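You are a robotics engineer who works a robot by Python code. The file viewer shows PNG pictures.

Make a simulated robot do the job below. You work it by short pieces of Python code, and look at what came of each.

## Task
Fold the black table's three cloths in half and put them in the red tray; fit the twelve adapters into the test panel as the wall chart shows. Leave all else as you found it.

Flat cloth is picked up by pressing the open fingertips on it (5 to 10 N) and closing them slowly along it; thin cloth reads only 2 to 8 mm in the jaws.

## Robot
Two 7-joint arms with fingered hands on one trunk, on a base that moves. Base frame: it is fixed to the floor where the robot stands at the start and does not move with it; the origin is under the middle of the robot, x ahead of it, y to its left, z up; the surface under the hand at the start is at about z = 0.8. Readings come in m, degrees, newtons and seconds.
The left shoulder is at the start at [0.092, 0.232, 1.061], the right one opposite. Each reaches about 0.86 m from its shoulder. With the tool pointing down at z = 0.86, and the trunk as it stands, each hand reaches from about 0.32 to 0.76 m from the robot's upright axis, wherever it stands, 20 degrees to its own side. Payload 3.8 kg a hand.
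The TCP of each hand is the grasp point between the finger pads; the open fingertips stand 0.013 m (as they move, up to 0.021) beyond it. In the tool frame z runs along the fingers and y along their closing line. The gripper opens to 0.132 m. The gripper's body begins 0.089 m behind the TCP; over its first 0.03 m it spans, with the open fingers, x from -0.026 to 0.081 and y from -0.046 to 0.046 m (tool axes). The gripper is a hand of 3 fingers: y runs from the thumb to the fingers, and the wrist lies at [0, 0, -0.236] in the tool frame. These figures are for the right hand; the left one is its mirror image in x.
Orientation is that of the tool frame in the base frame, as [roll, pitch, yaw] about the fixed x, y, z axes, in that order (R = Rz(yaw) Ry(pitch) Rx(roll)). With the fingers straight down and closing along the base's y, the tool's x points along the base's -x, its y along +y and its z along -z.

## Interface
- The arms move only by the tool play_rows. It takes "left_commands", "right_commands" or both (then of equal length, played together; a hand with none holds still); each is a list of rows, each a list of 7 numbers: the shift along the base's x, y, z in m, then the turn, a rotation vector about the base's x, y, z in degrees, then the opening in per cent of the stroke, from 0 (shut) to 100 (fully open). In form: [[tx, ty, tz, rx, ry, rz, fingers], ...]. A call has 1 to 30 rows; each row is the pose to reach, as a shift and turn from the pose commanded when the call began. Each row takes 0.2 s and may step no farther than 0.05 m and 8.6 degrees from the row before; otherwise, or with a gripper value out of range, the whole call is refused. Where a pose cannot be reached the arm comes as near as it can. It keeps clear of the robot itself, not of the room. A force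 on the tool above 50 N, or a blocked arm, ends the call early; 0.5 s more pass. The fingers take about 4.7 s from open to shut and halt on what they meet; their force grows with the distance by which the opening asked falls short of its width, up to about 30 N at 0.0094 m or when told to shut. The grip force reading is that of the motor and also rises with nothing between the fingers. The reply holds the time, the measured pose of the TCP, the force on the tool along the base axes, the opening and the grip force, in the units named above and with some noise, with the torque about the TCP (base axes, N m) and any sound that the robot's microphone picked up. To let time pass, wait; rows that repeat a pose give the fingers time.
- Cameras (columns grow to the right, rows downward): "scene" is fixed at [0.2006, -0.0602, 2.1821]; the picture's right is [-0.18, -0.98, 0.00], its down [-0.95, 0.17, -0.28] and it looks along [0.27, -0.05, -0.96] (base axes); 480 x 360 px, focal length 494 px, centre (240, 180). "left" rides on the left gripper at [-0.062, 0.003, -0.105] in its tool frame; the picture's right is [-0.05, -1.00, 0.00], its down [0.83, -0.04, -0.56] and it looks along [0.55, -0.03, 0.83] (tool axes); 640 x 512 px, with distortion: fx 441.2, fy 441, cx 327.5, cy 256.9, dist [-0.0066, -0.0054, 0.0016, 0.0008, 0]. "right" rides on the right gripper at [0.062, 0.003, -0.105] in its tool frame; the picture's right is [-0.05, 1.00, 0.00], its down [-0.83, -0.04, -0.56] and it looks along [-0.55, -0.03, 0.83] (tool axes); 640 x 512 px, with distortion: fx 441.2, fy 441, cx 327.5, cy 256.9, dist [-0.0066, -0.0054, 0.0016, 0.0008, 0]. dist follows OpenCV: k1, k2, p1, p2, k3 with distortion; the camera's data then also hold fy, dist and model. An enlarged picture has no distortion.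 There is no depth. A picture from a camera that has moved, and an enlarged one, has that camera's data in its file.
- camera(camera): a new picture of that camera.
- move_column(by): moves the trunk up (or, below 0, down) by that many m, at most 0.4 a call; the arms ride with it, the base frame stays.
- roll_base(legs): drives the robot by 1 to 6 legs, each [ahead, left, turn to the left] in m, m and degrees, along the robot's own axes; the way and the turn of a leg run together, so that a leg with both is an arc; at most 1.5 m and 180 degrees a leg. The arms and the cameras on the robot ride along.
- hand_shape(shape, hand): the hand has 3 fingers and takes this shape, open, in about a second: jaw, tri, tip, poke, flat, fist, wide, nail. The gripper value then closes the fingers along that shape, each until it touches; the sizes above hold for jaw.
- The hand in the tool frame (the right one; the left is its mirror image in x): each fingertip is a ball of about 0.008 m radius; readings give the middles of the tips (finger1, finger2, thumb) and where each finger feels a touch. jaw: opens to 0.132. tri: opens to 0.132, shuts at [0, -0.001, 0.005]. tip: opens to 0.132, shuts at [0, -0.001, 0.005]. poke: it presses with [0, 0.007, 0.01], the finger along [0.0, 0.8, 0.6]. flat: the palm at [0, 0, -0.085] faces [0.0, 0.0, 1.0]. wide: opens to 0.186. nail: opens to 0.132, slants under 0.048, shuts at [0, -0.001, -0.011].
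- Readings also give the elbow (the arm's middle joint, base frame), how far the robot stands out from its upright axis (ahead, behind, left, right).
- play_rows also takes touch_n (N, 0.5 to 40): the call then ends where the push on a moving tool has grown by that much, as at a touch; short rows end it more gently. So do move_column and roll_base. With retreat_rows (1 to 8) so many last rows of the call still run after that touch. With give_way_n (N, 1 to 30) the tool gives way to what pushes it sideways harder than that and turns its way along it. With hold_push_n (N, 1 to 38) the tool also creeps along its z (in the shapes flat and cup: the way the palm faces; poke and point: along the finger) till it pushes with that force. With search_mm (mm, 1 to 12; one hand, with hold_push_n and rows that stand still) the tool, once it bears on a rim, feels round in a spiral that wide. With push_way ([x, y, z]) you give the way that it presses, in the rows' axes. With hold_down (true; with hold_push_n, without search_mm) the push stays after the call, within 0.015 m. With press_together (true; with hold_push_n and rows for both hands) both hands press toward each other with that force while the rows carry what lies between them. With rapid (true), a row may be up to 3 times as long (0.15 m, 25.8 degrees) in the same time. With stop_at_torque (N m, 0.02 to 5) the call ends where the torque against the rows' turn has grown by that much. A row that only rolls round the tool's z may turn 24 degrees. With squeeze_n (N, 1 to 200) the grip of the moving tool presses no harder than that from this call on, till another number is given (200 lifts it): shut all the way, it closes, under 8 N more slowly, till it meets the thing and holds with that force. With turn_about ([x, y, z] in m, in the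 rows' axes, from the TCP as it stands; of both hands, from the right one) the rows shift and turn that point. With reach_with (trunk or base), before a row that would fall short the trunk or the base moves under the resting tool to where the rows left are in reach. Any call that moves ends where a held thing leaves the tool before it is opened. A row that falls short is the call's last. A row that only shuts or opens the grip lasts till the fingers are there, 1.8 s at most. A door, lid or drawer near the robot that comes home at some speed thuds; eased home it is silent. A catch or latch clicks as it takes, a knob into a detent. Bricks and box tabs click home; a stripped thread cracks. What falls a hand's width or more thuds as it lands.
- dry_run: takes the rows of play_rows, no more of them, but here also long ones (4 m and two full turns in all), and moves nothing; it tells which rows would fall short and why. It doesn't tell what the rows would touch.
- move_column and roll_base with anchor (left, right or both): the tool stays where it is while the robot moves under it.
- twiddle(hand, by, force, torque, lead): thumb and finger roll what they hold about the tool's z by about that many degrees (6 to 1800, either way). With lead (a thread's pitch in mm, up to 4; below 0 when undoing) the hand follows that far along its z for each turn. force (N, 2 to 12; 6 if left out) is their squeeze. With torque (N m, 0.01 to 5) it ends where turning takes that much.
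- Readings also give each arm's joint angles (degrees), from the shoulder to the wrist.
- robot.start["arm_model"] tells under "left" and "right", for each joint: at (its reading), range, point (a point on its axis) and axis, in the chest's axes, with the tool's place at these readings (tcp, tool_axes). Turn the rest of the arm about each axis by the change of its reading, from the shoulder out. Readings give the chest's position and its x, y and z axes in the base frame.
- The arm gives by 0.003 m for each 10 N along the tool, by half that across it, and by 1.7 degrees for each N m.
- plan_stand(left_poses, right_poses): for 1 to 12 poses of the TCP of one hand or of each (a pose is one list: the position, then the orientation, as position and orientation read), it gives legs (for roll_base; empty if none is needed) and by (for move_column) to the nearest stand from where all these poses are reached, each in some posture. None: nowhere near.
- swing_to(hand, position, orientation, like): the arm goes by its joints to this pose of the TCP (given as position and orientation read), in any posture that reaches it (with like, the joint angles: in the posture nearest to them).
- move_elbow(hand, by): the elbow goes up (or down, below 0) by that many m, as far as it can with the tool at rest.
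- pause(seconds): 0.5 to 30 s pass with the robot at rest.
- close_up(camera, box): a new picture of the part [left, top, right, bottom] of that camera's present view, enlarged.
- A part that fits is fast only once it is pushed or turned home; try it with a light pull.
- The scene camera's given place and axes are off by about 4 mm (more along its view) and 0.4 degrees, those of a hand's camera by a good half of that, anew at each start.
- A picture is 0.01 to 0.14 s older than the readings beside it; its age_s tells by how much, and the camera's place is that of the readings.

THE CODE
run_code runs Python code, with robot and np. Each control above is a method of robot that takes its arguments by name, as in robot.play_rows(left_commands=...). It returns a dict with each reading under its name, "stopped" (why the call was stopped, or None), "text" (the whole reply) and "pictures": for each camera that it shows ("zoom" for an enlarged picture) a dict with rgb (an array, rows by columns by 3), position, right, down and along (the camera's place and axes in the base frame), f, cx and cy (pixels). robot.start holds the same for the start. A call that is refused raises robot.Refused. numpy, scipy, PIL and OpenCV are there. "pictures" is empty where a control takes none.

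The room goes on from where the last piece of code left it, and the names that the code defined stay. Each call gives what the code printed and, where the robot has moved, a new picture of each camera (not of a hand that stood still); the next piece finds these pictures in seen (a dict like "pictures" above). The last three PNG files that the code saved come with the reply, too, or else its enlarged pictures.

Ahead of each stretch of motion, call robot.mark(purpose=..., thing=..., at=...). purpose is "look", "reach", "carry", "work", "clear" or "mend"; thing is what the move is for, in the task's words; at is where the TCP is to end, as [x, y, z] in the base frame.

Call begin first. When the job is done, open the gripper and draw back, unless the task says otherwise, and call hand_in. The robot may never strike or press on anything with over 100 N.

Request:
begin()

```text
The code runs in /workdir/runs/start0.
time_s: 0.0
left_position: [0.4928, 0.0785, 1.0351]
left_orientation: [179.9, -0.4, -180.0]
left_ft_force: [0.0, 0.0, 0.0]
left_torque: [0.0, 0.0, 0.0]
left_gripper_width: 0.1319
left_gripper_force: 0.0
left_shape: jaw
left_fingertips: [[-0.0124, 0.0738, 0.0047], [0.0116, 0.074, 0.005], [0.0005, -0.0748, 0.0035]]
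left_joint angles: [144.7, 56.0, -84.0, 90.4, -61.2, 98.1, -23.0]
left_elbow: [0.3563, 0.3379, 1.2169]
right_position: [0.3356, -0.2777, 0.9566]
right_orientation: [180.0, -0.2, -179.5]
right_ft_force: [0.0, 0.0, 0.0]
right_torque: [0.0, 0.0, 0.0]
right_gripper_width: 0.1319
right_gripper_force: 0.0
right_shape: jaw
right_fingertips: [[0.0127, 0.0739, 0.0042], [-0.0115, 0.0744, 0.0052], [0.0007, -0.0748, 0.004]]
right_joint angles: [92.8, 100.6, -31.9, 135.8, 119.7, -100.7, -24.2]
right_elbow: [0.1961, -0.533, 1.1239]
trunk travel left (down, up): [-0.346, 0.135]
robot x, y, heading: [-0.0013, -0.0012, 0.2]
stands out: [0.58, 0.28, 0.4, 0.6]
chest position: [0.0473, -0.0, 1.0455]
chest axes: [[0.8716, 0.0, -0.4903], [0.0, 1.0, 0.0], [0.4903, 0.0, 0.8716]]
at 0 s; pictures: scene, right, left
```

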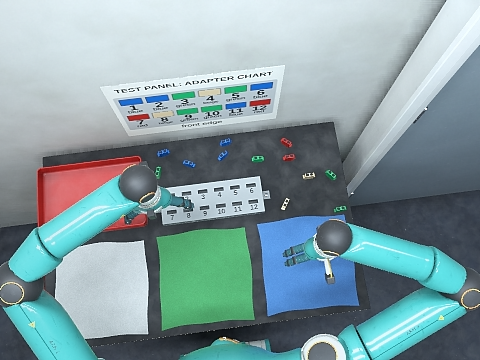

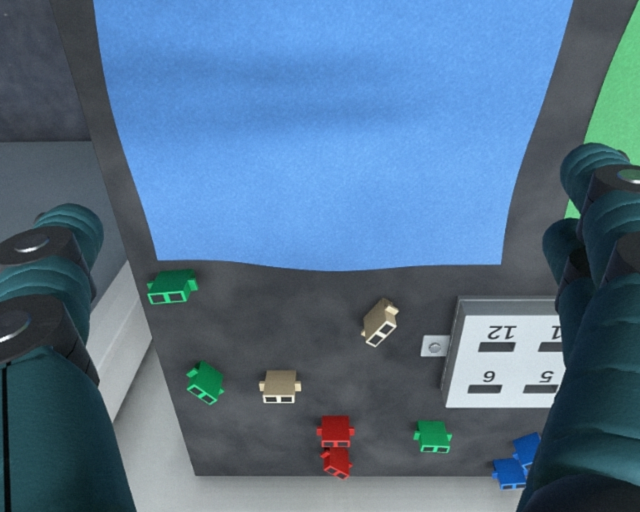

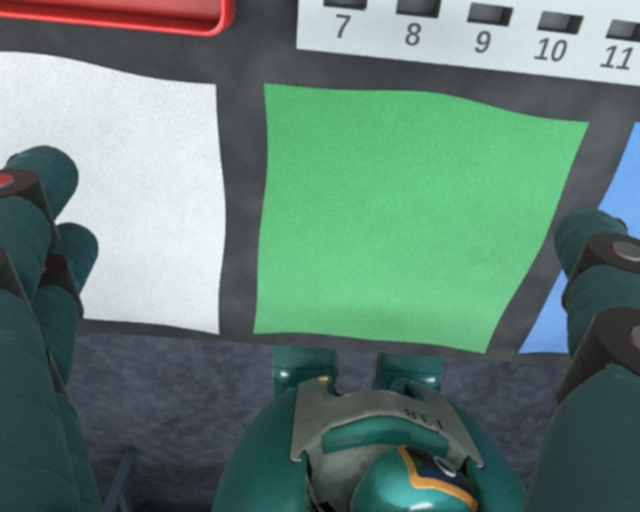

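```python
from PIL import Image
import json
print(robot.start.keys())
for k,v in robot.start['pictures'].items():
    print(k,{a:(b if a!='rgb' else b.shape) for a,b in v.items()})
print(robot.start['arm_model'])
r=robot.close_up(camera='scene',box=[95,60,295,140])
print(r['text'])
print({a:(b if a!='rgb' else b.shape) for a,b in r['pictures']['zoom'].items()})
Image.fromarray(r['pictures']['zoom']['rgb']).save('chart.png')
r=robot.close_up(camera='scene',box=[140,120,360,240])
Image.fromarray(r['pictures']['zoom']['rgb']).save('z1.png')
r=robot.close_up(camera='scene',box=[20,120,380,360])
Image.fromarray(r['pictures']['zoom']['rgb']).save('z2.png')
```

```text
dict_keys(['stopped', 'text', 'time_s', 'left_position', 'left_orientation', 'left_ft_force', 'left_torque', 'left_gripper_width', 'left_gripper_force', 'left_shape', 'left_fingertips', 'left_joint angles', 'left_elbow', 'right_position', 'right_orientation', 'right_ft_force', 'right_torque', 'right_gripper_width', 'right_gripper_force', 'right_shape', 'right_fingertips', 'right_joint angles', 'right_elbow', 'trunk travel left (down, up)', 'robot x, y, heading', 'stands out', 'chest position', 'chest axes', 'pictures', 'arm_model'])
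scene {'position': array([ 0.2006, -0.0602,  2.1821]), 'right': array([-0.1758, -0.9844,  0.    ]), 'down': array([-0.9456,  0.1689, -0.2782]), 'along': array([ 0.2738, -0.0489, -0.9605]), 'f': 494.5, 'cx': 240.0, 'cy': 180.0, 'age_s': 0.089, 'rgb': (360, 480, 3)}
right {'position': array([ 0.2743, -0.2745,  1.0612]), 'right': array([ 4.350e-02,  9.991e-01, -4.000e-04]), 'down': array([ 0.8327, -0.036 ,  0.5526]), 'along': array([ 0.5519, -0.0244, -0.8335]), 'f': 441.2, 'cx': 327.5, 'cy': 256.9, 'fy': 441.0, 'dist': array([-0.0066, -0.0054,  0.0016,  0.0008,  0.    ]), 'model': 'radial', 'age_s': 0.047, 'rgb': (512, 640, 3)}
left {'position': array([0.5547, 0.0809, 1.1396]), 'right': array([ 5.150e-02, -9.987e-01, -8.000e-04]), 'down': array([-0.8267, -0.0431,  0.561 ]), 'along': array([-0.5602, -0.0282, -0.8279]), 'f': 441.2, 'cx': 327.5, 'cy': 256.9, 'fy': 441.0, 'dist': array([-0.0066, -0.0054,  0.0016,  0.0008,  0.    ]), 'model': 'radial', 'age_s': 0.023, 'rgb': (512, 640, 3)}
{'left': {'at': [144.73, 56.03, -83.99, 90.44, -61.23, 98.05, -23.02], 'range': [[-66.0, 170.0], [-23.0, 147.0], [-147.0, 147.0], [2.0, 144.0], [-164.0, 164.0], [-115.0, 115.0], [-172.0, 172.0]], 'point': [[0.02, 0.1739, 0.0], [0.0318, 0.232, 0.0354], [0.0753, 0.2717, 0.1121], [0.1849, 0.3377, 0.3003], [0.2241, 0.2628, 0.3533], [0.279, 0.0784, 0.4159], [0.3056, 0.0784, 0.3678]], 'axis': [[0.0, -0.9553, -0.2955], [-0.8164, -0.1706, 0.5516], [-0.4497, -0.4113, -0.7928], [0.8499, 0.0759, -0.5215], [-0.2712, 0.9115, -0.3093], [0.8051, 0.3909, 0.4461], [-0.4843, -0.0009, 0.8749]], 'slides': [False, False, False, False, False, False, False], 'tcp': [0.3934, 0.0786, 0.2091], 'tool_axes': [[-0.8749, 0.0001, -0.4843], [-0.0004, 1.0, 0.0008], [0.4843, 0.0009, -0.8749]]}, 'right': {'at': [92.83, 100.64,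 -31.9, 135.85, 119.66, -100.69, -24.19], 'range': [[-66.0, 170.0], [-23.0, 147.0], [-147.0, 147.0], [2.0, 144.0], [-164.0, 164.0], [-115.0, 115.0], [-172.0, 172.0]], 'point': [[0.02, -0.1739, 0.0], [0.0404, -0.2366, 0.0204], [0.0514, -0.3282, 0.0494], [0.0914, -0.5327, 0.141], [0.1282, -0.4598, 0.1983], [0.1797, -0.2777, 0.27], [0.2065, -0.2777, 0.222]], 'axis': [[0.0, -0.9553, 0.2955], [0.0494, -0.2952, -0.9542], [0.114, -0.9474, 0.299], [-0.8685, 0.0511, 0.4931], [0.2543, 0.8998, 0.3546], [0.7995, -0.4019, 0.4464], [0.4875, 0.0001, -0.8731]], 'slides': [False, False, False, False, False, False, False], 'tcp': [0.2949, -0.2777, 0.0637], 'tool_axes': [[-0.8731, -0.0087, -0.4875], [-0.0077, 1.0, -0.0041], [0.4875, 0.0001, -0.8731]]}}
2.40 times; it has an f, cx and cy of its own
{'position': array([ 0.2006, -0.0602,  2.1821]), 'right': array([-0.1758, -0.9844,  0.    ]), 'down': array([-0.9456,  0.1689, -0.2782]), 'along': array([ 0.2738, -0.0489, -0.9605]), 'f': 1186.9, 'cx': 348.0, 'cy': 372.0, 'age_s': 0.089, 'rgb': (360, 480, 3)}
at 0 s; pictures: chart.png, z1.png, z2.png
```

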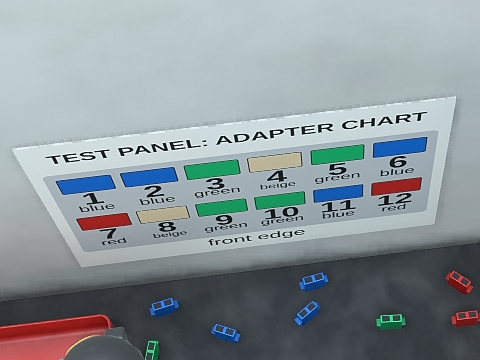

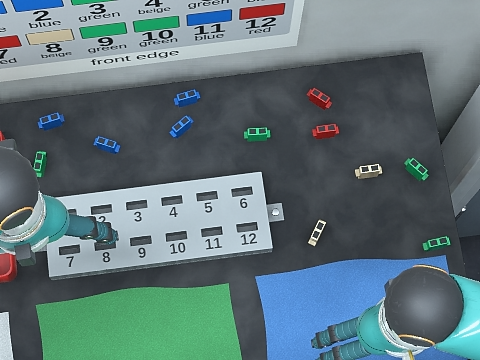

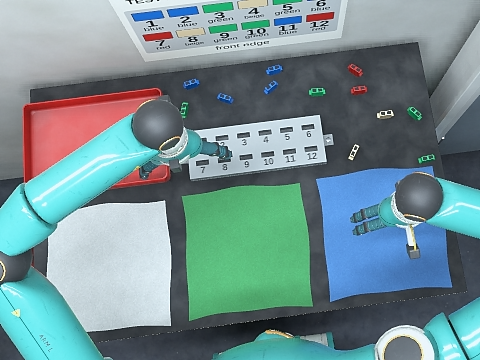

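```python
import cv2
from scipy.spatial.transform import Rotation as Rot
def zoom(cam,box,name=None,scale=1):
    r=robot.close_up(camera=cam,box=box)
    p=r['pictures']['zoom']
    if name:
        im=Image.fromarray(p['rgb'])
        if scale!=1: im=im.resize((int(im.width*scale),int(im.height*scale)),Image.LANCZOS)
        im.save(name)
    return p
def ray(p,u,v):
    if 'dist' in p and p.get('dist') is not None:
        K=np.array([[p['f'],0,p['cx']],[0,p.get('fy',p['f']),p['cy']],[0,0,1.]])
        x,y=cv2.undistortPoints(np.array([[[u,v]]],float),K,np.array(p['dist'],float))[0,0]
    else:
        x=(u-p['cx'])/p['f'];y=(v-p['cy'])/p.get('fy',p['f'])
    d=np.array(p['along'])+x*np.array(p['right'])+y*np.array(p['down'])
    return np.array(p['position']),d/np.linalg.norm(d)
def onz(p,u,v,z):
    o,d=ray(p,u,v); return o+d*(z-o[2])/d[2]
def proj(p,X):
    X=np.array(X,float)-p['position']
    x=X@p['right'];y=X@p['down'];z=X@p['along']
    x=x/z;y=y/z
    if 'dist' in p and p.get('dist') is not None:
        k1,k2,p1,p2,k3=p['dist'];r2=x*x+y*y
        f=1+k1*r2+k2*r2*r2+k3*r2**3
        x,y=x*f+2*p1*x*y+p2*(r2+2*x*x),y*f+p1*(r2+2*y*y)+2*p2*x*y
    return np.stack([p['cx']+p['f']*x,p['cy']+p.get('fy',p['f'])*y],-1)
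def tri(obs):
    A=np.zeros((3,3));b=np.zeros(3)
    rs=[ray(p,u,v) for p,u,v in obs]
    for o,d in rs:
        M=np.eye(3)-np.outer(d,d);A+=M;b+=M@o
    X=np.linalg.solve(A,b)
    return X,[float(np.linalg.norm(np.cross(X-o,d))) for o,d in rs]
np.set_printoptions(precision=4,suppress=True,linewidth=160)
zr1=zoom('right',[130,255,240,343],'a.png')
zr2=zoom('right',[245,285,425,429],'b.png')
zr3=zoom('right',[410,285,570,413],'c.png')
```

```text
at 0 s; pictures: a.png, b.png, c.png
```

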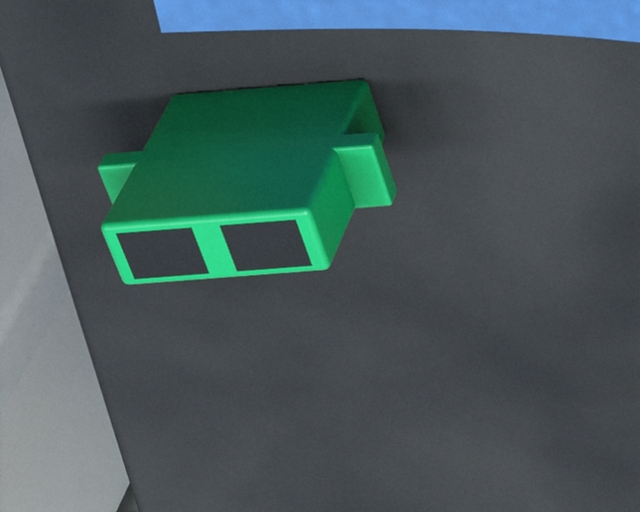

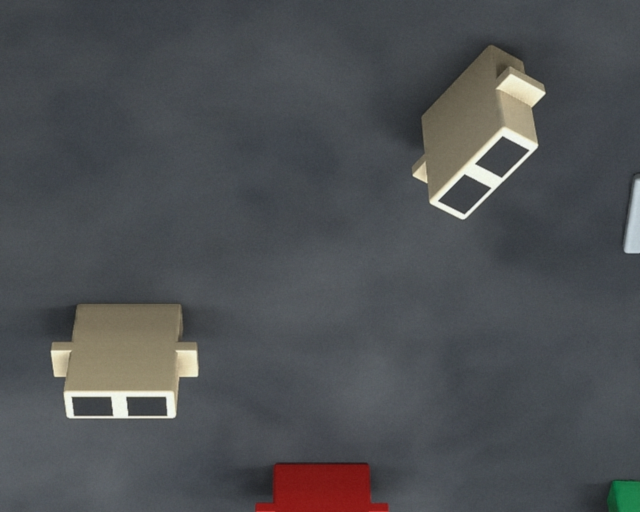

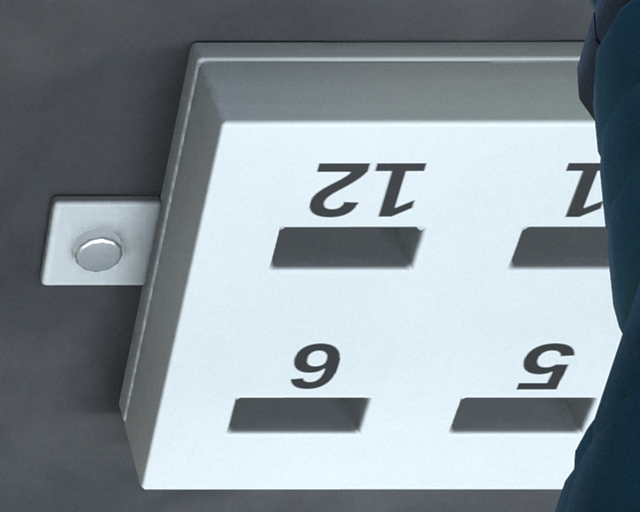

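```python
zs1=zoom('scene',[200,165,280,225],'a.png',2)
zs2=zoom('scene',[270,160,350,220],'b.png',2)
zs3=zoom('scene',[145,165,225,225],'c.png',2)
```

```text
at 0 s; pictures: a.png, b.png, c.png
```

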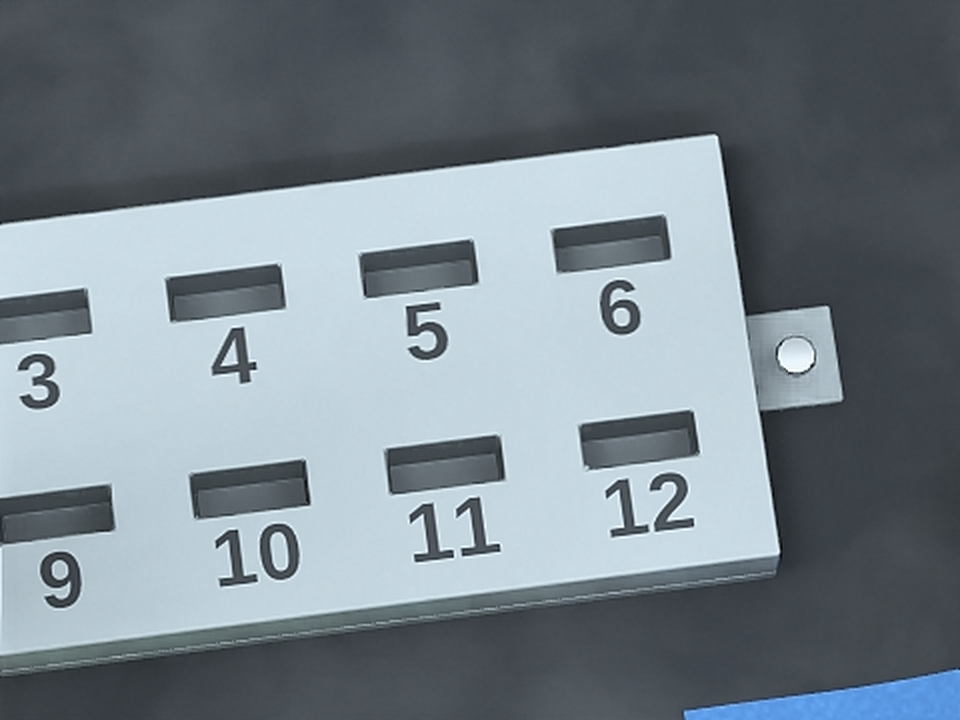

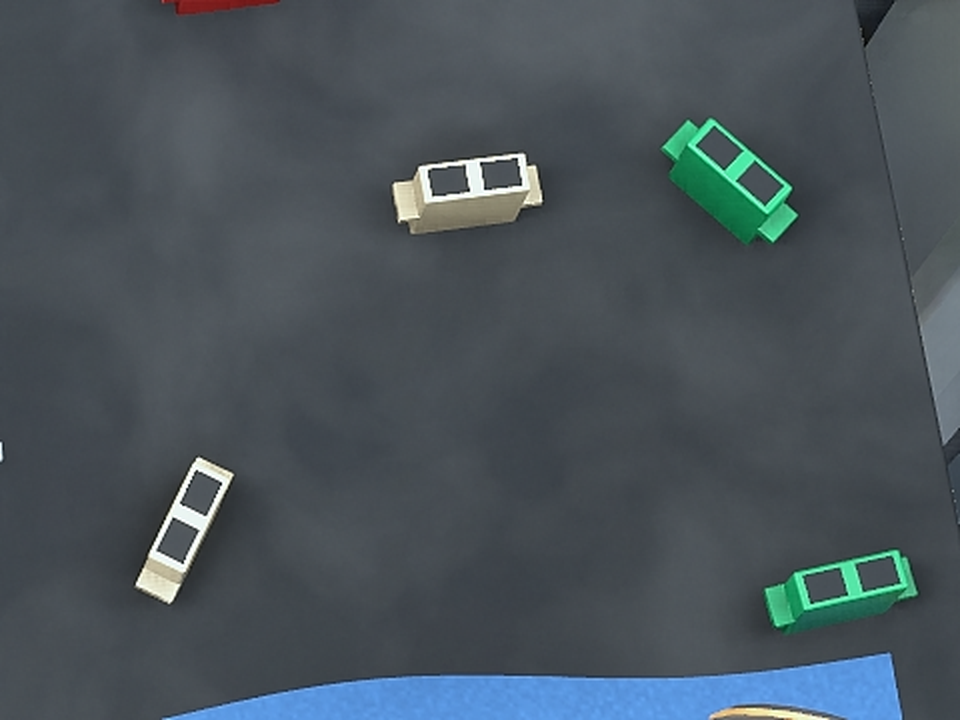

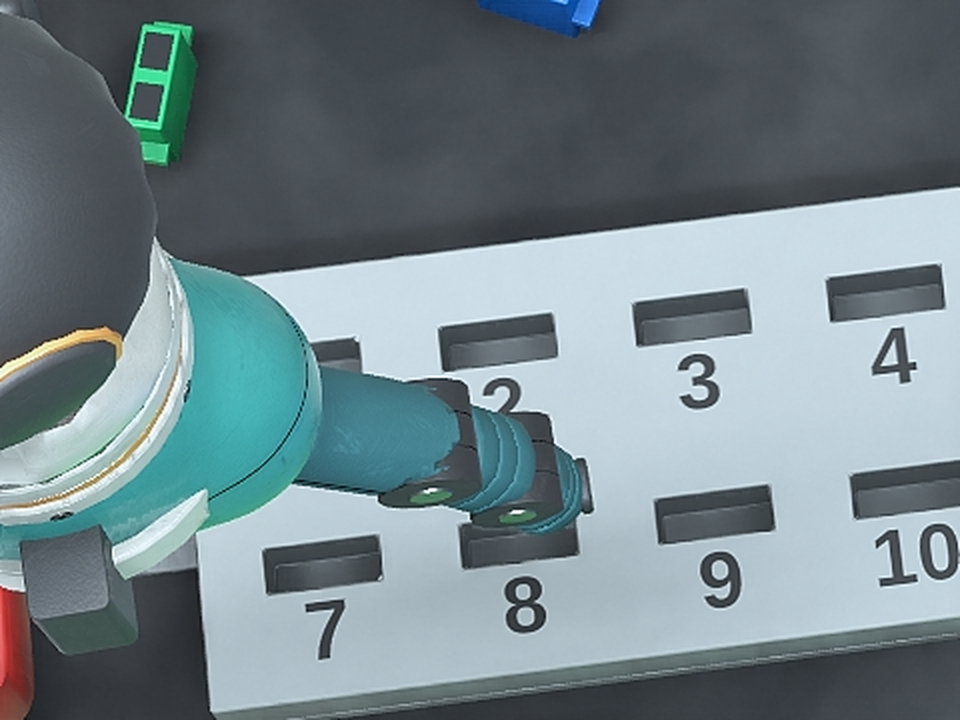

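```python
h=lambda p,u,v:(p,(u+0.5)/2-0.5,(v+0.5)/2-0.5)
for nm,a,b in [('panelFR',(222,122),(779,552)),('panelBR',(143,488),(716,135)),
  ('s12FR',(281,227),(699,454)),('s12FL',(423,228),(586,470)),('s12BL',(414,267),(579,425)),('s12BR',(271,267),(693,410)),
  ('s6FR',(237,398),(670,259)),('s6FL',(370,398),(558,274)),('s6BL',(361,432),(552,230)),('s6BR',(228,432),(665,215)),
  ('tabFR',(50,196),(843,400)),('tabBR',(42,284),(829,307))]:
    print(nm,*tri([(zr3,*a),h(zs1,*b)]))
for nm,a,b in [('bFR',(64,391),(529,190)),('bFL',(176,391),(423,203)),('bBL',(175,417),(418,166)),('bBR',(66,417),(524,153)),
   ('baseFR',(76,304),(516,221)),('baseFL',(182,304),(411,233)),('flFR',(51,346),(543,202)),('flFL',(197,346),(398,220))]:
    print(nm,*tri([(zr2,*a),h(zs2,*b)]))
sc=robot.start['pictures']['scene']
for nm,uv in dict(wFL=(55,333),wFR=(148,333),wBR=(144,240),wBL=(65,247),gFL=(161,330),gFR=(255,319),gBR=(245,227),gBL=(157,235),bFL=(268,316),bFR=(359,305),bBR=(344,214),bBL=(257,223),trayBL=(38,168),trayBR=(142,156),trayFR=(147,226)).items():
    print(nm,onz(sc,*uv,0.8))
```

```text
panelFR [ 0.488  -0.1836  0.8198] [0.0012336228074729743, 0.0012336228074730914]
panelBR [ 0.5904 -0.1876  0.82  ] [0.000597484545723457, 0.0005974845457234097]
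s12FR [ 0.5143 -0.1694  0.8202] [0.0011176408384883031, 0.001117640838488285]
s12FL [ 0.5154 -0.1426  0.8203] [0.0013628818592878924, 0.0013628818592878954]
s12BL [ 0.5261 -0.1426  0.8202] [0.0009085081010667775, 0.0009085081010667392]
s12BR [ 0.525  -0.1698  0.8202] [0.0009588535305383911, 0.0009588535305384507]
s6FR [ 0.5622 -0.1713  0.8202] [0.0009315990607077998, 0.0009315990607077755]
s6FL [ 0.5633 -0.1444  0.8202] [0.0009373272522259711, 0.0009373272522258442]
s6BL [ 0.5741 -0.1446  0.8202] [0.0005852010293018761, 0.000585201029301831]
s6BR [ 0.573  -0.1719  0.8201] [0.0006521374498359394, 0.0006521374498358666]
tabFR [ 0.5264 -0.2077  0.7976] [0.001016817274553, 0.0010168172745529656]
tabBR [ 0.5488 -0.2083  0.8004] [0.0007974777537276854, 0.0007974777537276677]
bFR [ 0.5625 -0.3399  0.8252] [0.00033845547532015795, 0.00033845547532015063]
bFL [ 0.5638 -0.3143  0.8251] [0.0003044451635427291, 0.00030444516354283176]
bBL [ 0.5731 -0.3153  0.8249] [0.0001949000757708135, 0.00019490007577070709]
bBR [ 0.5718 -0.3406  0.825 ] [0.00040946193575835314, 0.0004094619357582574]
baseFR [ 0.5622 -0.3402  0.7996] [0.0004717176308094913, 0.0004717176308095663]
baseFL [ 0.5638 -0.3146  0.7992] [0.00040182866815645954, 0.00040182866815646767]
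flFR [ 0.5625 -0.3449  0.8121] [0.0006786081869849353, 0.0006786081869849122]
flFL [ 0.5642 -0.3101  0.8118] [0.00017477151612278825, 0.00017477151612264654]
wFL [0.2627 0.4306 0.8   ]
wFR [0.219  0.1861 0.8   ]
wBR [0.4692 0.166  0.8   ]
wBL [0.4885 0.3861 0.8   ]
gFL [0.2205 0.1509 0.8   ]
gFR [ 0.2041 -0.1018  0.8   ]
gBR [ 0.4557 -0.1201  0.8   ]
gBL [0.4768 0.1282 0.8   ]
bFL [ 0.2056 -0.1378  0.8   ]
bFR [ 0.1905 -0.3861  0.8   ]
bBR [ 0.443  -0.4049  0.8   ]
bBL [ 0.461  -0.1557  0.8   ]
trayBL [0.7347 0.4457 0.8   ]
trayBR [0.718  0.1412 0.8   ]
trayFR [0.5073 0.1527 0.8   ]
at 0 s; pictures: none, as the robot has not moved
```

```python
zt=zoom('scene',[20,140,170,252],'a.png',2)
zl=zoom('left',[0,0,320,256],'b.png')
zl2=zoom('left',[0,256,320,512],'c.png')
```

```text
at 0 s; pictures: a.png, b.png, c.png
```

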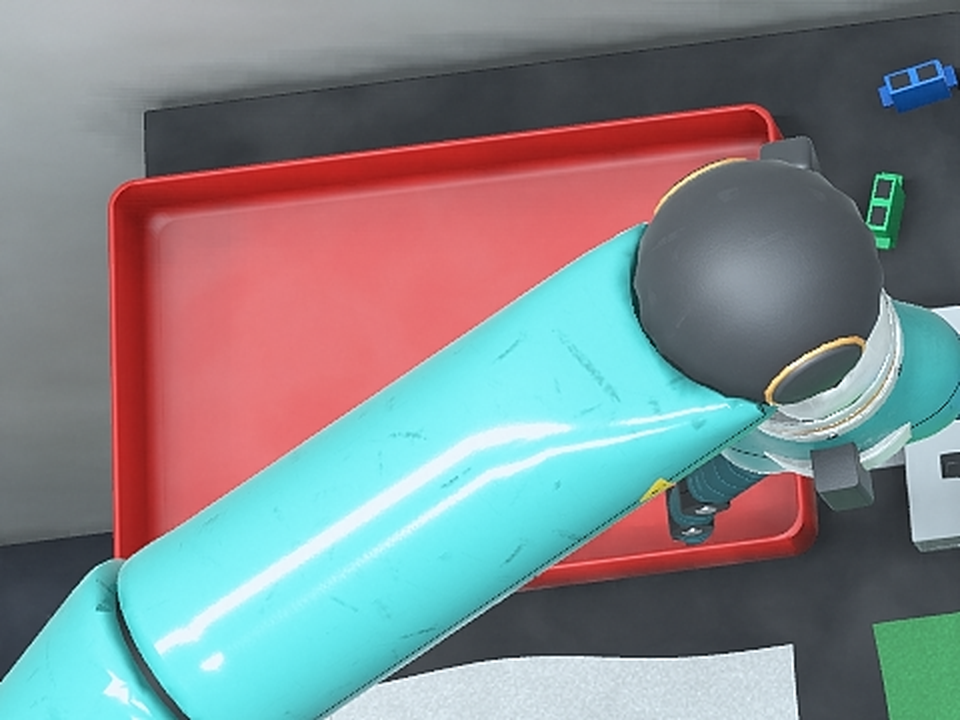

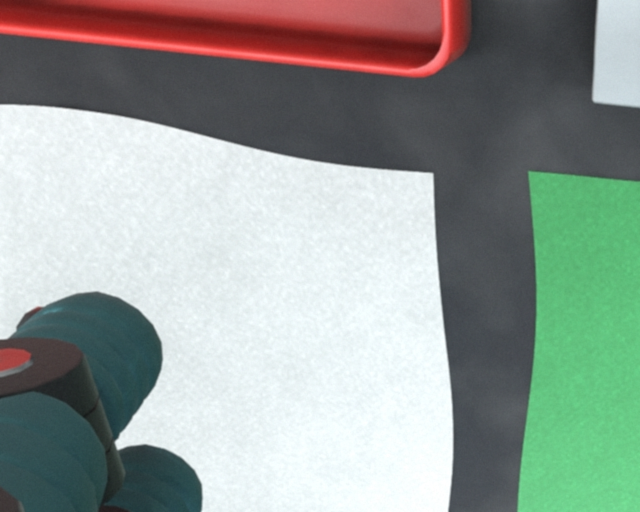

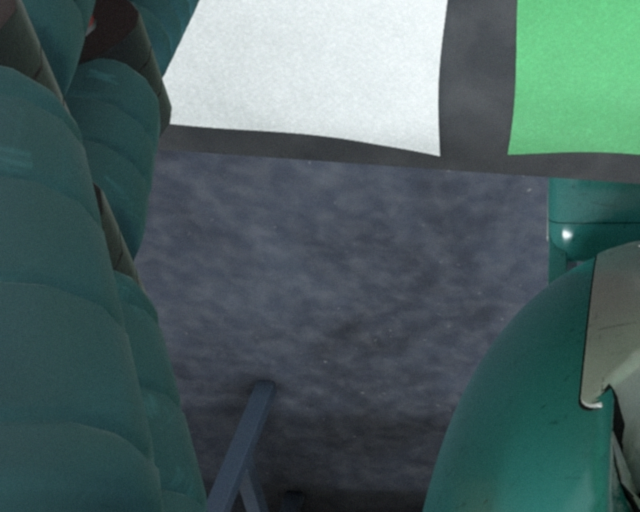

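```python
print('leg',onz(zl2,264,384,0),onz(zl2,293,495,0))
for nm,uv in dict(BL=(112,185),BR=(768,103),FR=(818,540),FLish=(115,560),Fmid=(540,577)).items():
    print(nm,[onz(*h(zt,*uv),z) for z in (0.82,0.83,0.84)])
print('tableBL',onz(*h(zt,145,112),0.8),onz(*h(zt,958,13),0.8))
print('tray near rim from left cam',[ (onz(zl,420,72,z),onz(zl,0,30,z)) for z in (0.82,0.83,0.84)])
print(tri([(zl,433,173),h(zt,793,645)]),tri([(zl,529,172),h(zt,873,625)]))
zc=[zoom('scene',b,n,2) for b,n in (([30,225,180,337],'a.png'),([130,220,280,332],'b.png'),([235,208,385,320],'c.png'))]
```

```text
leg [-1.2923  0.8638  0.    ] [-1.7806  0.8869  0.    ]
BL [array([0.7255, 0.4401, 0.82  ]), array([0.7216, 0.4364, 0.83  ]), array([0.7178, 0.4328, 0.84  ])]
BR [array([0.7123, 0.1441, 0.82  ]), array([0.7086, 0.1426, 0.83  ]), array([0.7048, 0.1411, 0.84  ])]
FR [array([0.508 , 0.1469, 0.82  ]), array([0.5058, 0.1454, 0.83  ]), array([0.5035, 0.1439, 0.84  ])]
FLish [array([0.5531, 0.4497, 0.82  ]), array([0.5505, 0.446 , 0.83  ]), array([0.5479, 0.4423, 0.84  ])]
Fmid [array([0.5131, 0.2681, 0.82  ]), array([0.5108, 0.2657, 0.83  ]), array([0.5085, 0.2633, 0.84  ])]
tableBL [0.7659 0.4303 0.8   ] [0.7482 0.0548 0.8   ]
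tray near rim from left cam [(array([0.5107, 0.1565, 0.82  ]), array([0.516 , 0.2908, 0.82  ])), (array([0.5121, 0.1541, 0.83  ]), array([0.5172, 0.2843, 0.83  ])), (array([0.5135, 0.1517, 0.84  ]), array([0.5184, 0.2777, 0.84  ]))]
(array([0.4706, 0.1664, 0.7837]), [0.002853101950508159, 0.002853101950508214]) (array([0.4731, 0.1291, 0.787 ]), [0.0035240280736666615, 0.0035240280736665783])
at 0 s; pictures: a.png, b.png, c.png
```

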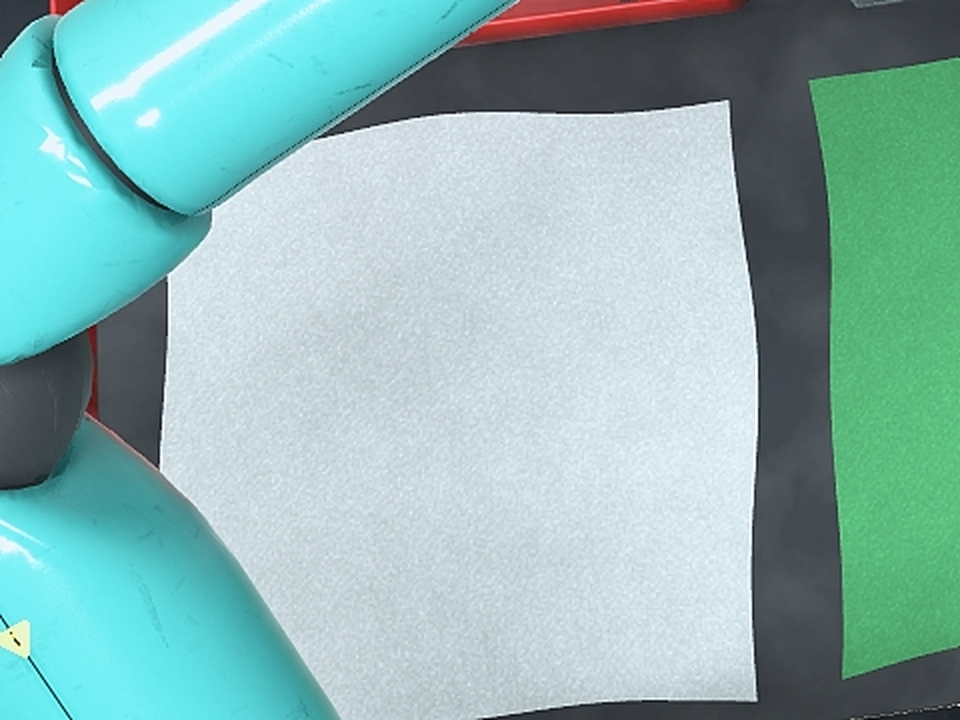

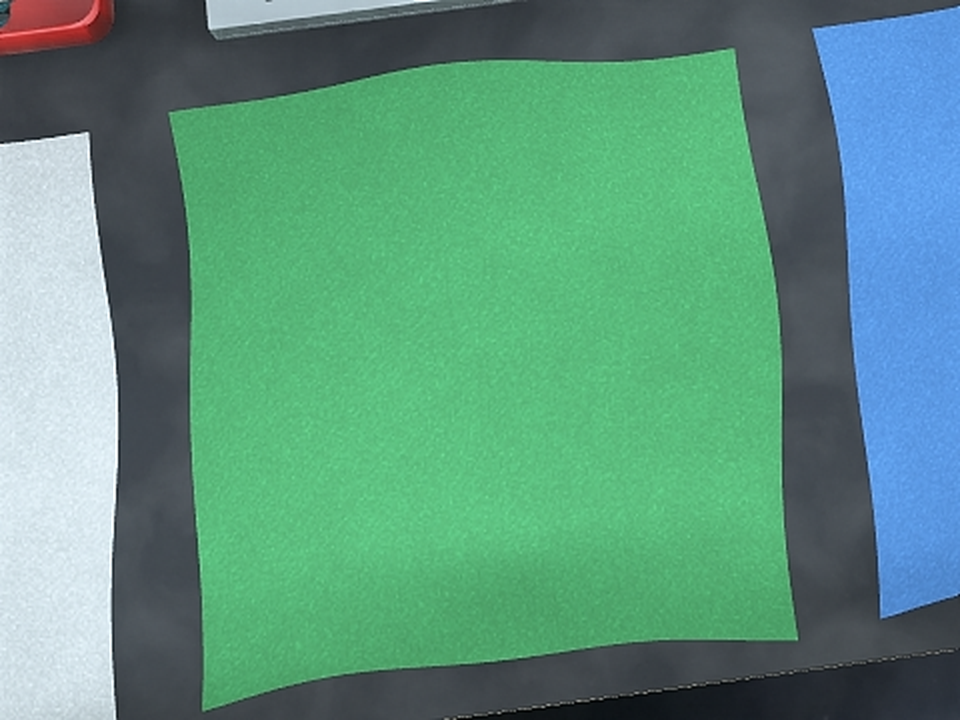

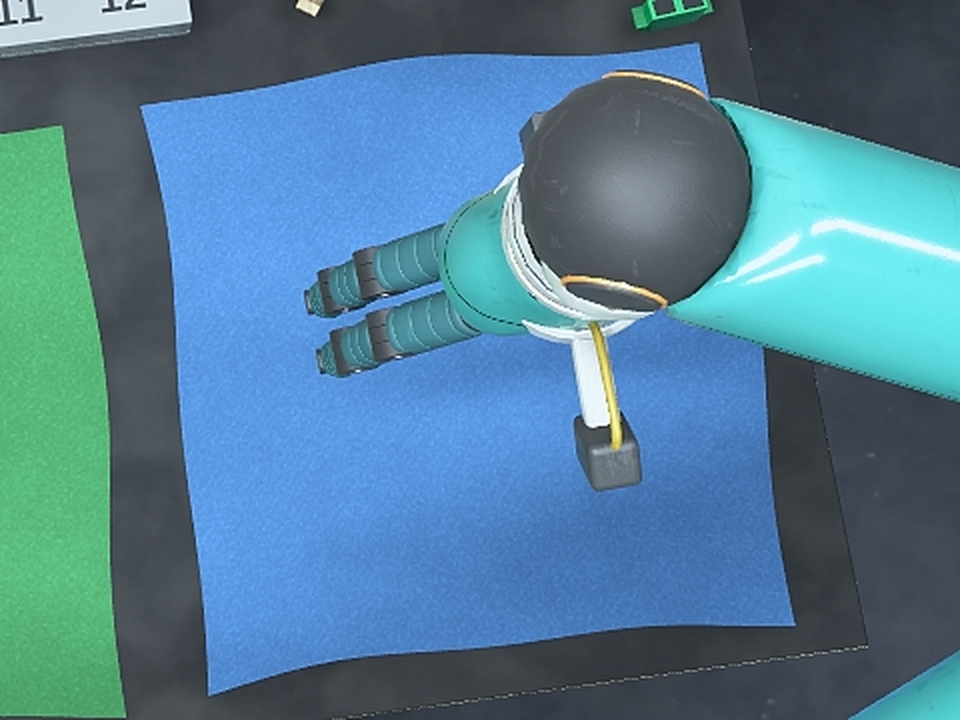

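```python
pl=robot.start['pictures']['left'];pr=robot.start['pictures']['right']
Z=0.801
print('green sc',[onz(*h(zc[1],*uv),Z)[:2] for uv in [(169,113),(735,48),(798,640),(203,711)]])
print('green L',[onz(pl,*uv,Z)[:2] for uv in [(264,84),(589,122),(485,353),(254,333)]])
print('blue sc',[onz(*h(zc[2],*uv),Z)[:2] for uv in [(141,105),(699,43),(795,626),(208,696)]])
print('blue R',[onz(pr,*uv,Z)[:2] for uv in [(501,264),(157,260)]])
print('blue L',[onz(pl,*uv,Z)[:2] for uv in [(635,122),(519,354)]])
print('white sc',[onz(*h(zc[0],*uv),Z)[:2] for uv in [(729,100),(758,701)]])
print('white L',[onz(pl,*uv,Z)[:2] for uv in [(216,85),(219,334)]])
def RM(o): return Rot.from_euler('xyz',o,degrees=True)
def ori(R): return R.as_euler('xyz',degrees=True).tolist()
def down(yaw=0,tilt=0):
    # yaw: turn about z from the start attitude; tilt: fingers lean forward (+x)
    return Rot.from_euler('y',-tilt,degrees=True)*Rot.from_euler('z',yaw,degrees=True)*RM([180,0,180])
print(down(90).as_matrix(),down(90,30).as_matrix())
def P(p,R): return list(map(float,p))+ori(R)
for nm,c in dict(blue=(0.33,-0.27),green=(0.345,0.015),white=(0.36,0.29)).items():
    r=robot.plan_stand(left_poses=[P([c[0],c[1]+.075,z],down(90)) for z in (0.81,0.98)],right_poses=[P([c[0],c[1]-.075,z],down(90)) for z in (0.81,0.98)])
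    print(nm,r['text'])
r=robot.plan_stand(left_poses=[P([.69,.37,.96],down(90,10)),P([.57,.37,.83],down(90,40))],right_poses=[P([.69,.22,.96],down(90,10)),P([.57,.22,.83],down(90,40))])
print(r['text'])
```

```text
green sc [array([0.4704, 0.1307]), array([ 0.4551, -0.1194]), array([ 0.2026, -0.1004]), array([0.2183, 0.1493])]
green L [array([0.4764, 0.1239]), array([ 0.4617, -0.1251]), array([ 0.2086, -0.108 ]), array([0.2252, 0.1415])]
blue sc [array([ 0.4578, -0.1549]), array([ 0.4417, -0.4048]), array([ 0.1892, -0.386 ]), array([ 0.2049, -0.136 ])]
blue R [array([ 0.458 , -0.1584]), array([ 0.4439, -0.4036])]
blue L [array([ 0.4637, -0.1606]), array([ 0.209 , -0.1454])]
white sc [array([0.4682, 0.1664]), array([0.2158, 0.1853])]
white L [array([0.474 , 0.1592]), array([0.2218, 0.1784])]
[[-0. -1. -0.]
 [-1.  0.  0.]
 [ 0.  0. -1.]] [[-0.    -0.866  0.5  ]
 [-1.     0.     0.   ]
 [-0.    -0.5   -0.866]]
blue legs: [[0.0, -0.075, 0.0]]
by: 0.0
green legs: []
by: 0.0
white legs: [[0.0, 0.075, 0.0]]
by: 0.0
legs: [[0.15, 0.225, 0.0]]
by: 0.1
at 0 s; pictures: scene
```

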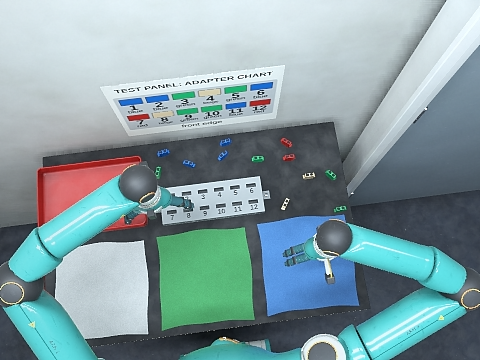

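```python
from scipy.optimize import least_squares
from scipy.spatial.transform import Slerp
AM=robot.start['arm_model']
S=dict(robot.start)
def upd(r):
    for k,v in r.items():
        if k!='pictures': S[k]=v
    return r
def fk(hd,q):
    m=AM[hd];R=np.eye(3);t=np.zeros(3);pts=[]
    for i in range(7):
        a=np.array(m['axis'][i]);a/=np.linalg.norm(a);p=np.array(m['point'][i])
        pts.append(R@p+t)
        Ri=Rot.from_rotvec(a*np.radians(q[i]-m['at'][i])).as_matrix()
        t=t+R@(p-Ri@p);R=R@Ri
    return R@np.array(m['tcp'])+t,R@np.array(m['tool_axes']).T,pts
def chest(dx=0,dy=0,dz=0):
    return np.array(S['chest position'])+[dx,dy,dz],np.array(S['chest axes']).T
def fkb(hd,q,sh=(0,0,0)):
    c,C=chest(*sh);p,R,pts=fk(hd,q);return C@p+c,C@R,[C@x+c for x in pts]
for hd in('left','right'):
    p,R,pts=fkb(hd,S[hd+'_joint angles']);print(p,ori(Rot.from_matrix(R)),pts[3],pts[5])
def ik(hd,p,R,q0=None,sh=(0,0,0)):
    q0=np.array(S[hd+'_joint angles'] if q0 is None else q0,float);rg=np.array(AM[hd]['range'])
    def f(q):
        pp,RR,_=fkb(hd,q,sh)
        return np.r_[(pp-p)*1000,np.degrees((Rot.from_matrix(RR)*R.inv()).as_rotvec())*3,(q-q0)*0.01]
    s=least_squares(f,np.clip(q0,rg[:,0]+1.01,rg[:,1]-1.01),bounds=(rg[:,0]+1,rg[:,1]-1))
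    return s.x,np.linalg.norm(f(s.x)[:6])
def cur(hd): return np.array(S[hd+'_position']),RM(S[hd+'_orientation'])
for by in (0.15,0.2,0.25):
  for nm,x,y,z,t in [('tray hi',.67,.295,.93,25),('tray lo',.57,.295,.835,35),('white',.355,.295,.81,0),('green',.34,.012,.81,0)]:
    o=[]
    for hd,s in(('left',1),('right',-1)):
        q,e=ik(hd,np.array([x,y+s*.075,z]),down(86.4,t),sh=(0,by,0));o.append((q.round().astype(int).tolist(),round(e,1)))
    print(by,nm,o)
for by in (0,-.05,-.1):
    o=[]
    for hd,s in(('left',1),('right',-1)):
        q,e=ik(hd,np.array([.328,-.272+s*.075,.81]),down(86.4,0),sh=(0,by,0));o.append((q.round().astype(int).tolist(),round(e,1)))
    print(by,'blue',o)
```

```text
[0.4926 0.0787 1.0346] [179.90810710667714, -0.47403614471118055, -179.9671997850621] [0.3558 0.3376 1.2164] [0.4947 0.0783 1.271 ]
[ 0.3356 -0.2776  0.9564] [179.9447794586731, -0.2594604579732071, -179.4995977011633] [ 0.1963 -0.5327  1.1234] [ 0.3366 -0.2778  1.1927]
0.15 tray hi [([130, 69, -92, 89, -91, 70, 46], np.float64(0.0)), ([128, 24, -74, 58, 74, -85, -114], np.float64(0.0))]
0.15 tray lo [([106, 80, -79, 125, -124, 69, 75], np.float64(0.0)), ([119, 30, -81, 97, 56, -86, -81], np.float64(0.0))]
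0.15 white [([124, 88, -97, 142, -87, 73, 75], np.float64(0.0)), ([111, 26, -69, 111, 85, -97, -69], np.float64(0.0))]
0.15 green [([138, 31, -97, 115, -78, 66, 105], np.float64(0.0)), ([69, 71, -30, 143, 88, -106, -94], np.float64(0.0))]
0.2 tray hi [([131, 63, -91, 88, -92, 71, 52], np.float64(0.0)), ([125, 32, -72, 68, 74, -86, -113], np.float64(0.0))]
0.2 tray lo [([106, 71, -76, 123, -125, 76, 79], np.float64(0.0)), ([116, 38, -79, 105, 55, -87, -82], np.float64(0.0))]
0.2 white [([124, 77, -95, 140, -87, 73, 85], np.float64(0.0)), ([107, 34, -66, 119, 85, -98, -69], np.float64(0.0))]
0.2 green [([145, 21, -101, 105, -70, 61, 101], np.float64(0.0)), ([68, 91, -35, 143, 92, -89, -105], np.float64(0.0))]
0.25 tray hi [([133, 56, -92, 85, -92, 72, 56], np.float64(0.0)), ([122, 40, -70, 76, 73, -87, -114], np.float64(0.0))]
0.25 tray lo [([108, 62, -75, 120, -126, 82, 83], np.float64(0.0)), ([112, 46, -76, 112, 53, -87, -84], np.float64(0.0))]
0.25 white [([126, 66, -93, 137, -86, 73, 93], np.float64(0.0)), ([103, 43, -64, 127, 86, -99, -71], np.float64(0.0))]
0.25 green [([150, 12, -105, 94, -60, 58, 95], np.float64(0.0)), ([73, 107, -47, 141, 96, -75, -118], np.float64(0.0))]
0 blue [([152, 6, -105, 87, -56, 58, 94], np.float64(0.0)), ([76, 117, -56, 141, 98, -68, -127], np.float64(0.0))]
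-0.05 blue [([151, 14, -105, 99, -62, 56, 98], np.float64(0.0)), ([47, 99, -16, 143, 94, -84, -113], np.float64(0.0))]
-0.1 blue [([143, 24, -99, 110, -73, 62, 105], np.float64(0.0)), ([55, 68, -13, 143, 89, -114, -101], np.float64(5.4))]
at 0 s; pictures: none, as the robot has not moved
```

```python
from scipy.interpolate import PchipInterpolator
GO={'left':100.,'right':100.}
def curve(hd,wps,start=None):
    p0,R0=start or cur(hd)
    Ps=[p0]+[np.array(w[0],float) for w in wps];Rs=[R0]+[w[1] for w in wps]
    rv=[np.zeros(3)]
    for R in Rs[1:]:
        v=(R*R0.inv()).as_rotvec();n=np.linalg.norm(v)
        if n>1e-6:
            alt=v*(1-2*np.pi/n)
            if np.linalg.norm(alt-rv[-1])<np.linalg.norm(v-rv[-1]): v=alt
        rv.append(v)
    d=[max(np.linalg.norm(Ps[i+1]-Ps[i])/0.04,np.degrees(np.linalg.norm(rv[i+1]-rv[i]))/7.,1e-3) for i in range(len(wps))]
    return np.array(Ps)-p0,np.degrees(np.array(rv)),np.array(d)
def mkrows(plan,speed=1.,n=None,ease=True,start=None):
    # plan: {hand:[(p,R,opening),...]}; same count of waypoints for both hands
    cs={hd:curve(hd,w,None if start is None else start.get(hd)) for hd,w in plan.items()}
    d=np.max([c[2] for c in cs.values()],0);T=np.r_[0,np.cumsum(d)]
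    n=n or max(2,int(np.ceil(T[-1]/speed))+(1 if ease else 0))
    while True:
        w=np.ones(n)
        if ease and n>=5: w[0]=w[-1]=0.45; w[1]=w[-2]=0.85
        t=np.cumsum(w)/w.sum()*T[-1];out={};ok=True
        for hd,(Ps,rv,_) in cs.items():
            X=np.c_[Ps,rv]
            Y=PchipInterpolator(T,X)(t) if len(T)>2 else np.outer(t/T[-1],X[1])
            gs=[w_[2] for w_ in plan[hd]]
            g=np.array([gs[min(len(gs)-1,np.searchsorted(T[1:],x-1e-9))] for x in t],float)
            YY=np.r_[np.zeros((1,6)),Y]
            st=np.linalg.norm(np.diff(YY[:,:3],axis=0),axis=1).max()
            RR=Rot.from_rotvec(YY[:,3:],degrees=True);ra=np.degrees((RR[1:]*RR[:-1].inv()).magnitude()).max()
            if st>0.048 or ra>8.4: ok=False
            out[hd+'_commands']=np.c_[Y,g].round(5).tolist()
        if ok: return out
        n+=1
def show(r,hs=('left','right')):
    print('t',r.get('time_s'),'stopped:',r.get('stopped'))
    for hd in hs:
        print(hd,r[hd+'_position'],r[hd+'_orientation'],'F',r[hd+'_ft_force'],'T',r[hd+'_torque'],'w',r[hd+'_gripper_width'],'gf',r[hd+'_gripper_force'],'q',r[hd+'_joint angles'])
    known=('time_s','left_','right_','trunk travel','robot x','stands out','chest ')
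    ex=[l for l in r['text'].split('\n') if not l.startswith(known) or 'touch' in l]
    if ex: print('  |',' | '.join(ex))
LOG=[]
def play(rows,quiet=False,**kw):
    r=upd(robot.play_rows(**rows,**kw));LOG.append(r)
    for k,v in rows.items(): GO[k.split('_')[0]]=v[-1][6]
    if not quiet: show(r,[k.split('_')[0] for k in rows])
    return r
def go(plan,speed=1.,n=None,quiet=False,**kw):
    rows=mkrows(plan,speed,n)
    N=len(next(iter(rows.values())))
    assert N<=30,N
    return play(rows,quiet,**kw)
def dry(plan,speed=1.):
    rows=mkrows(plan,speed);print(len(next(iter(rows.values()))),robot.dry_run(**rows)['text'])
for bx,by in ((-.03,-.08),(-.04,-.1)):
  for z in(.81,.96):
    o=[]
    for hd,s in(('left',1),('right',-1)):
        q,e=ik(hd,np.array([.331+s*.005,-.272+s*.075,z]),down(86.4,0),sh=(bx,by,0));o.append((q.round().astype(int).tolist(),round(e,1)))
    print(bx,by,z,o)
dry({'left':[([.35,.09,.85],down(86.4),40)],'right':[([.34,-.06,.85],down(86.4),40)]})
dry({'left':[([.35,-.11,.85],down(86.4),40)],'right':[([.34,-.26,.85],down(86.4),40)]})
dry({'left':[([.37,-.10,.81],down(86.4),40)],'right':[([.36,-.25,.81],down(86.4),40)]})
```

```text
-0.03 -0.08 0.81 [([144, 21, -102, 100, -69, 62, 96], np.float64(0.0)), ([75, 93, -43, 140, 93, -86, -108], np.float64(0.0))]
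-0.03 -0.08 0.96 [([163, 27, -103, 95, -45, 70, 82], np.float64(0.0)), ([88, 89, -23, 132, 116, -109, -105], np.float64(0.0))]
-0.04 -0.1 0.81 [([141, 25, -101, 103, -71, 64, 96], np.float64(0.0)), ([79, 87, -45, 138, 91, -90, -104], np.float64(0.0))]
-0.04 -0.1 0.96 [([162, 31, -103, 97, -47, 70, 81], np.float64(0.0)), ([92, 83, -26, 131, 114, -112, -101], np.float64(0.0))]
14 every row is in reach
left fingertips at the last pose, as now bent (base frame): [[0.277, 0.107, 0.845], [0.275, 0.083, 0.845], [0.425, 0.085, 0.846]]
right fingertips at the last pose, as now bent (base frame): [[0.265, -0.067, 0.845], [0.267, -0.043, 0.845], [0.415, -0.065, 0.846]]
14 every row is in reach
left fingertips at the last pose, as now bent (base frame): [[0.277, -0.093, 0.845], [0.275, -0.117, 0.845], [0.425, -0.115, 0.846]]
right fingertips at the last pose, as now bent (base frame): [[0.265, -0.267, 0.845], [0.267, -0.243, 0.845], [0.415, -0.265, 0.846]]
14 every row is in reach
left fingertips at the last pose, as now bent (base frame): [[0.297, -0.083, 0.805], [0.295, -0.107, 0.805], [0.445, -0.105, 0.806]]
right fingertips at the last pose, as now bent (base frame): [[0.285, -0.257, 0.805], [0.287, -0.233, 0.805], [0.435, -0.255, 0.806]]
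at 0 s; pictures: scene
```

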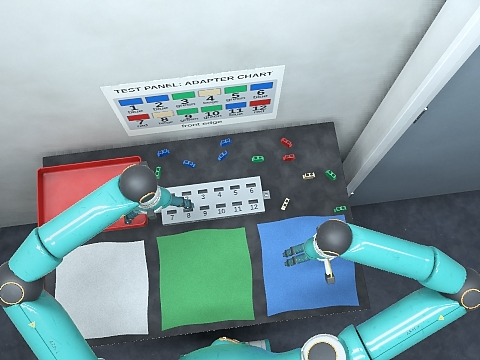

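```python
robot.mark(purpose='reach',thing='blue cloth',at=[0.325,-0.272,0.81])
r=upd(robot.roll_base(legs=[[-0.03,-0.09,0]]));show(r);print(r['robot x, y, heading'],r['chest position'])
def pair(c,z,yaw=-3.6,tilt=0,half=0.075,g=40):
    a=np.radians(yaw);e=np.array([-np.sin(a),np.cos(a),0]);c=np.array([c[0],c[1],z])
    return (c+half*e,down(90+yaw,tilt),g),(c-half*e,down(90+yaw,tilt),g)
def plan2(lst): return {'left':[w[0] for w in lst],'right':[w[1] for w in lst]}
r=go(plan2([pair((0.326,-0.272),0.91)]))
```

```text
t 1.8 stopped: None
left [0.4627, -0.0111, 1.0351] [179.9, -0.4, -179.9] F [0.0, 0.1, 0.2] T [-0.02, 0.01, 0.0] w 0.1319 gf 0.0 q [144.7, 56.0, -84.0, 90.4, -61.2, 98.1, -23.0]
right [0.3063, -0.3675, 0.9564] [180.0, -0.2, -179.4] F [-0.2, -0.1, 0.2] T [0.03, -0.03, 0.01] w 0.1319 gf 0.2 q [92.8, 100.6, -31.9, 135.8, 119.7, -100.7, -24.2]
[-0.0302, -0.0895, 0.0] [0.0174, -0.0904, 1.0457]
t 5.1 stopped: None
left [0.3309, -0.1968, 0.91] [179.9, 0.1, -93.6] F [-0.3, -0.3, -0.2] T [0.05, -0.04, 0.0] w 0.0533 gf 0.1 q [154.6, 27.9, -98.6, 100.8, -55.8, 68.2, 89.9]
right [0.3213, -0.3468, 0.9105] [179.8, 0.0, -93.6] F [-0.1, 0.1, 0.1] T [-0.02, -0.02, 0.0] w 0.0524 gf 0.1 q [84.0, 90.5, -28.7, 137.3, 110.1, -101.5, -104.0]
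  | left joints allow a turn about the tool's z of: [270.0, -90.0] | right joints allow a turn about the tool's z of: [280.0, -70.0]
at 5 s; pictures: scene, right, left
```

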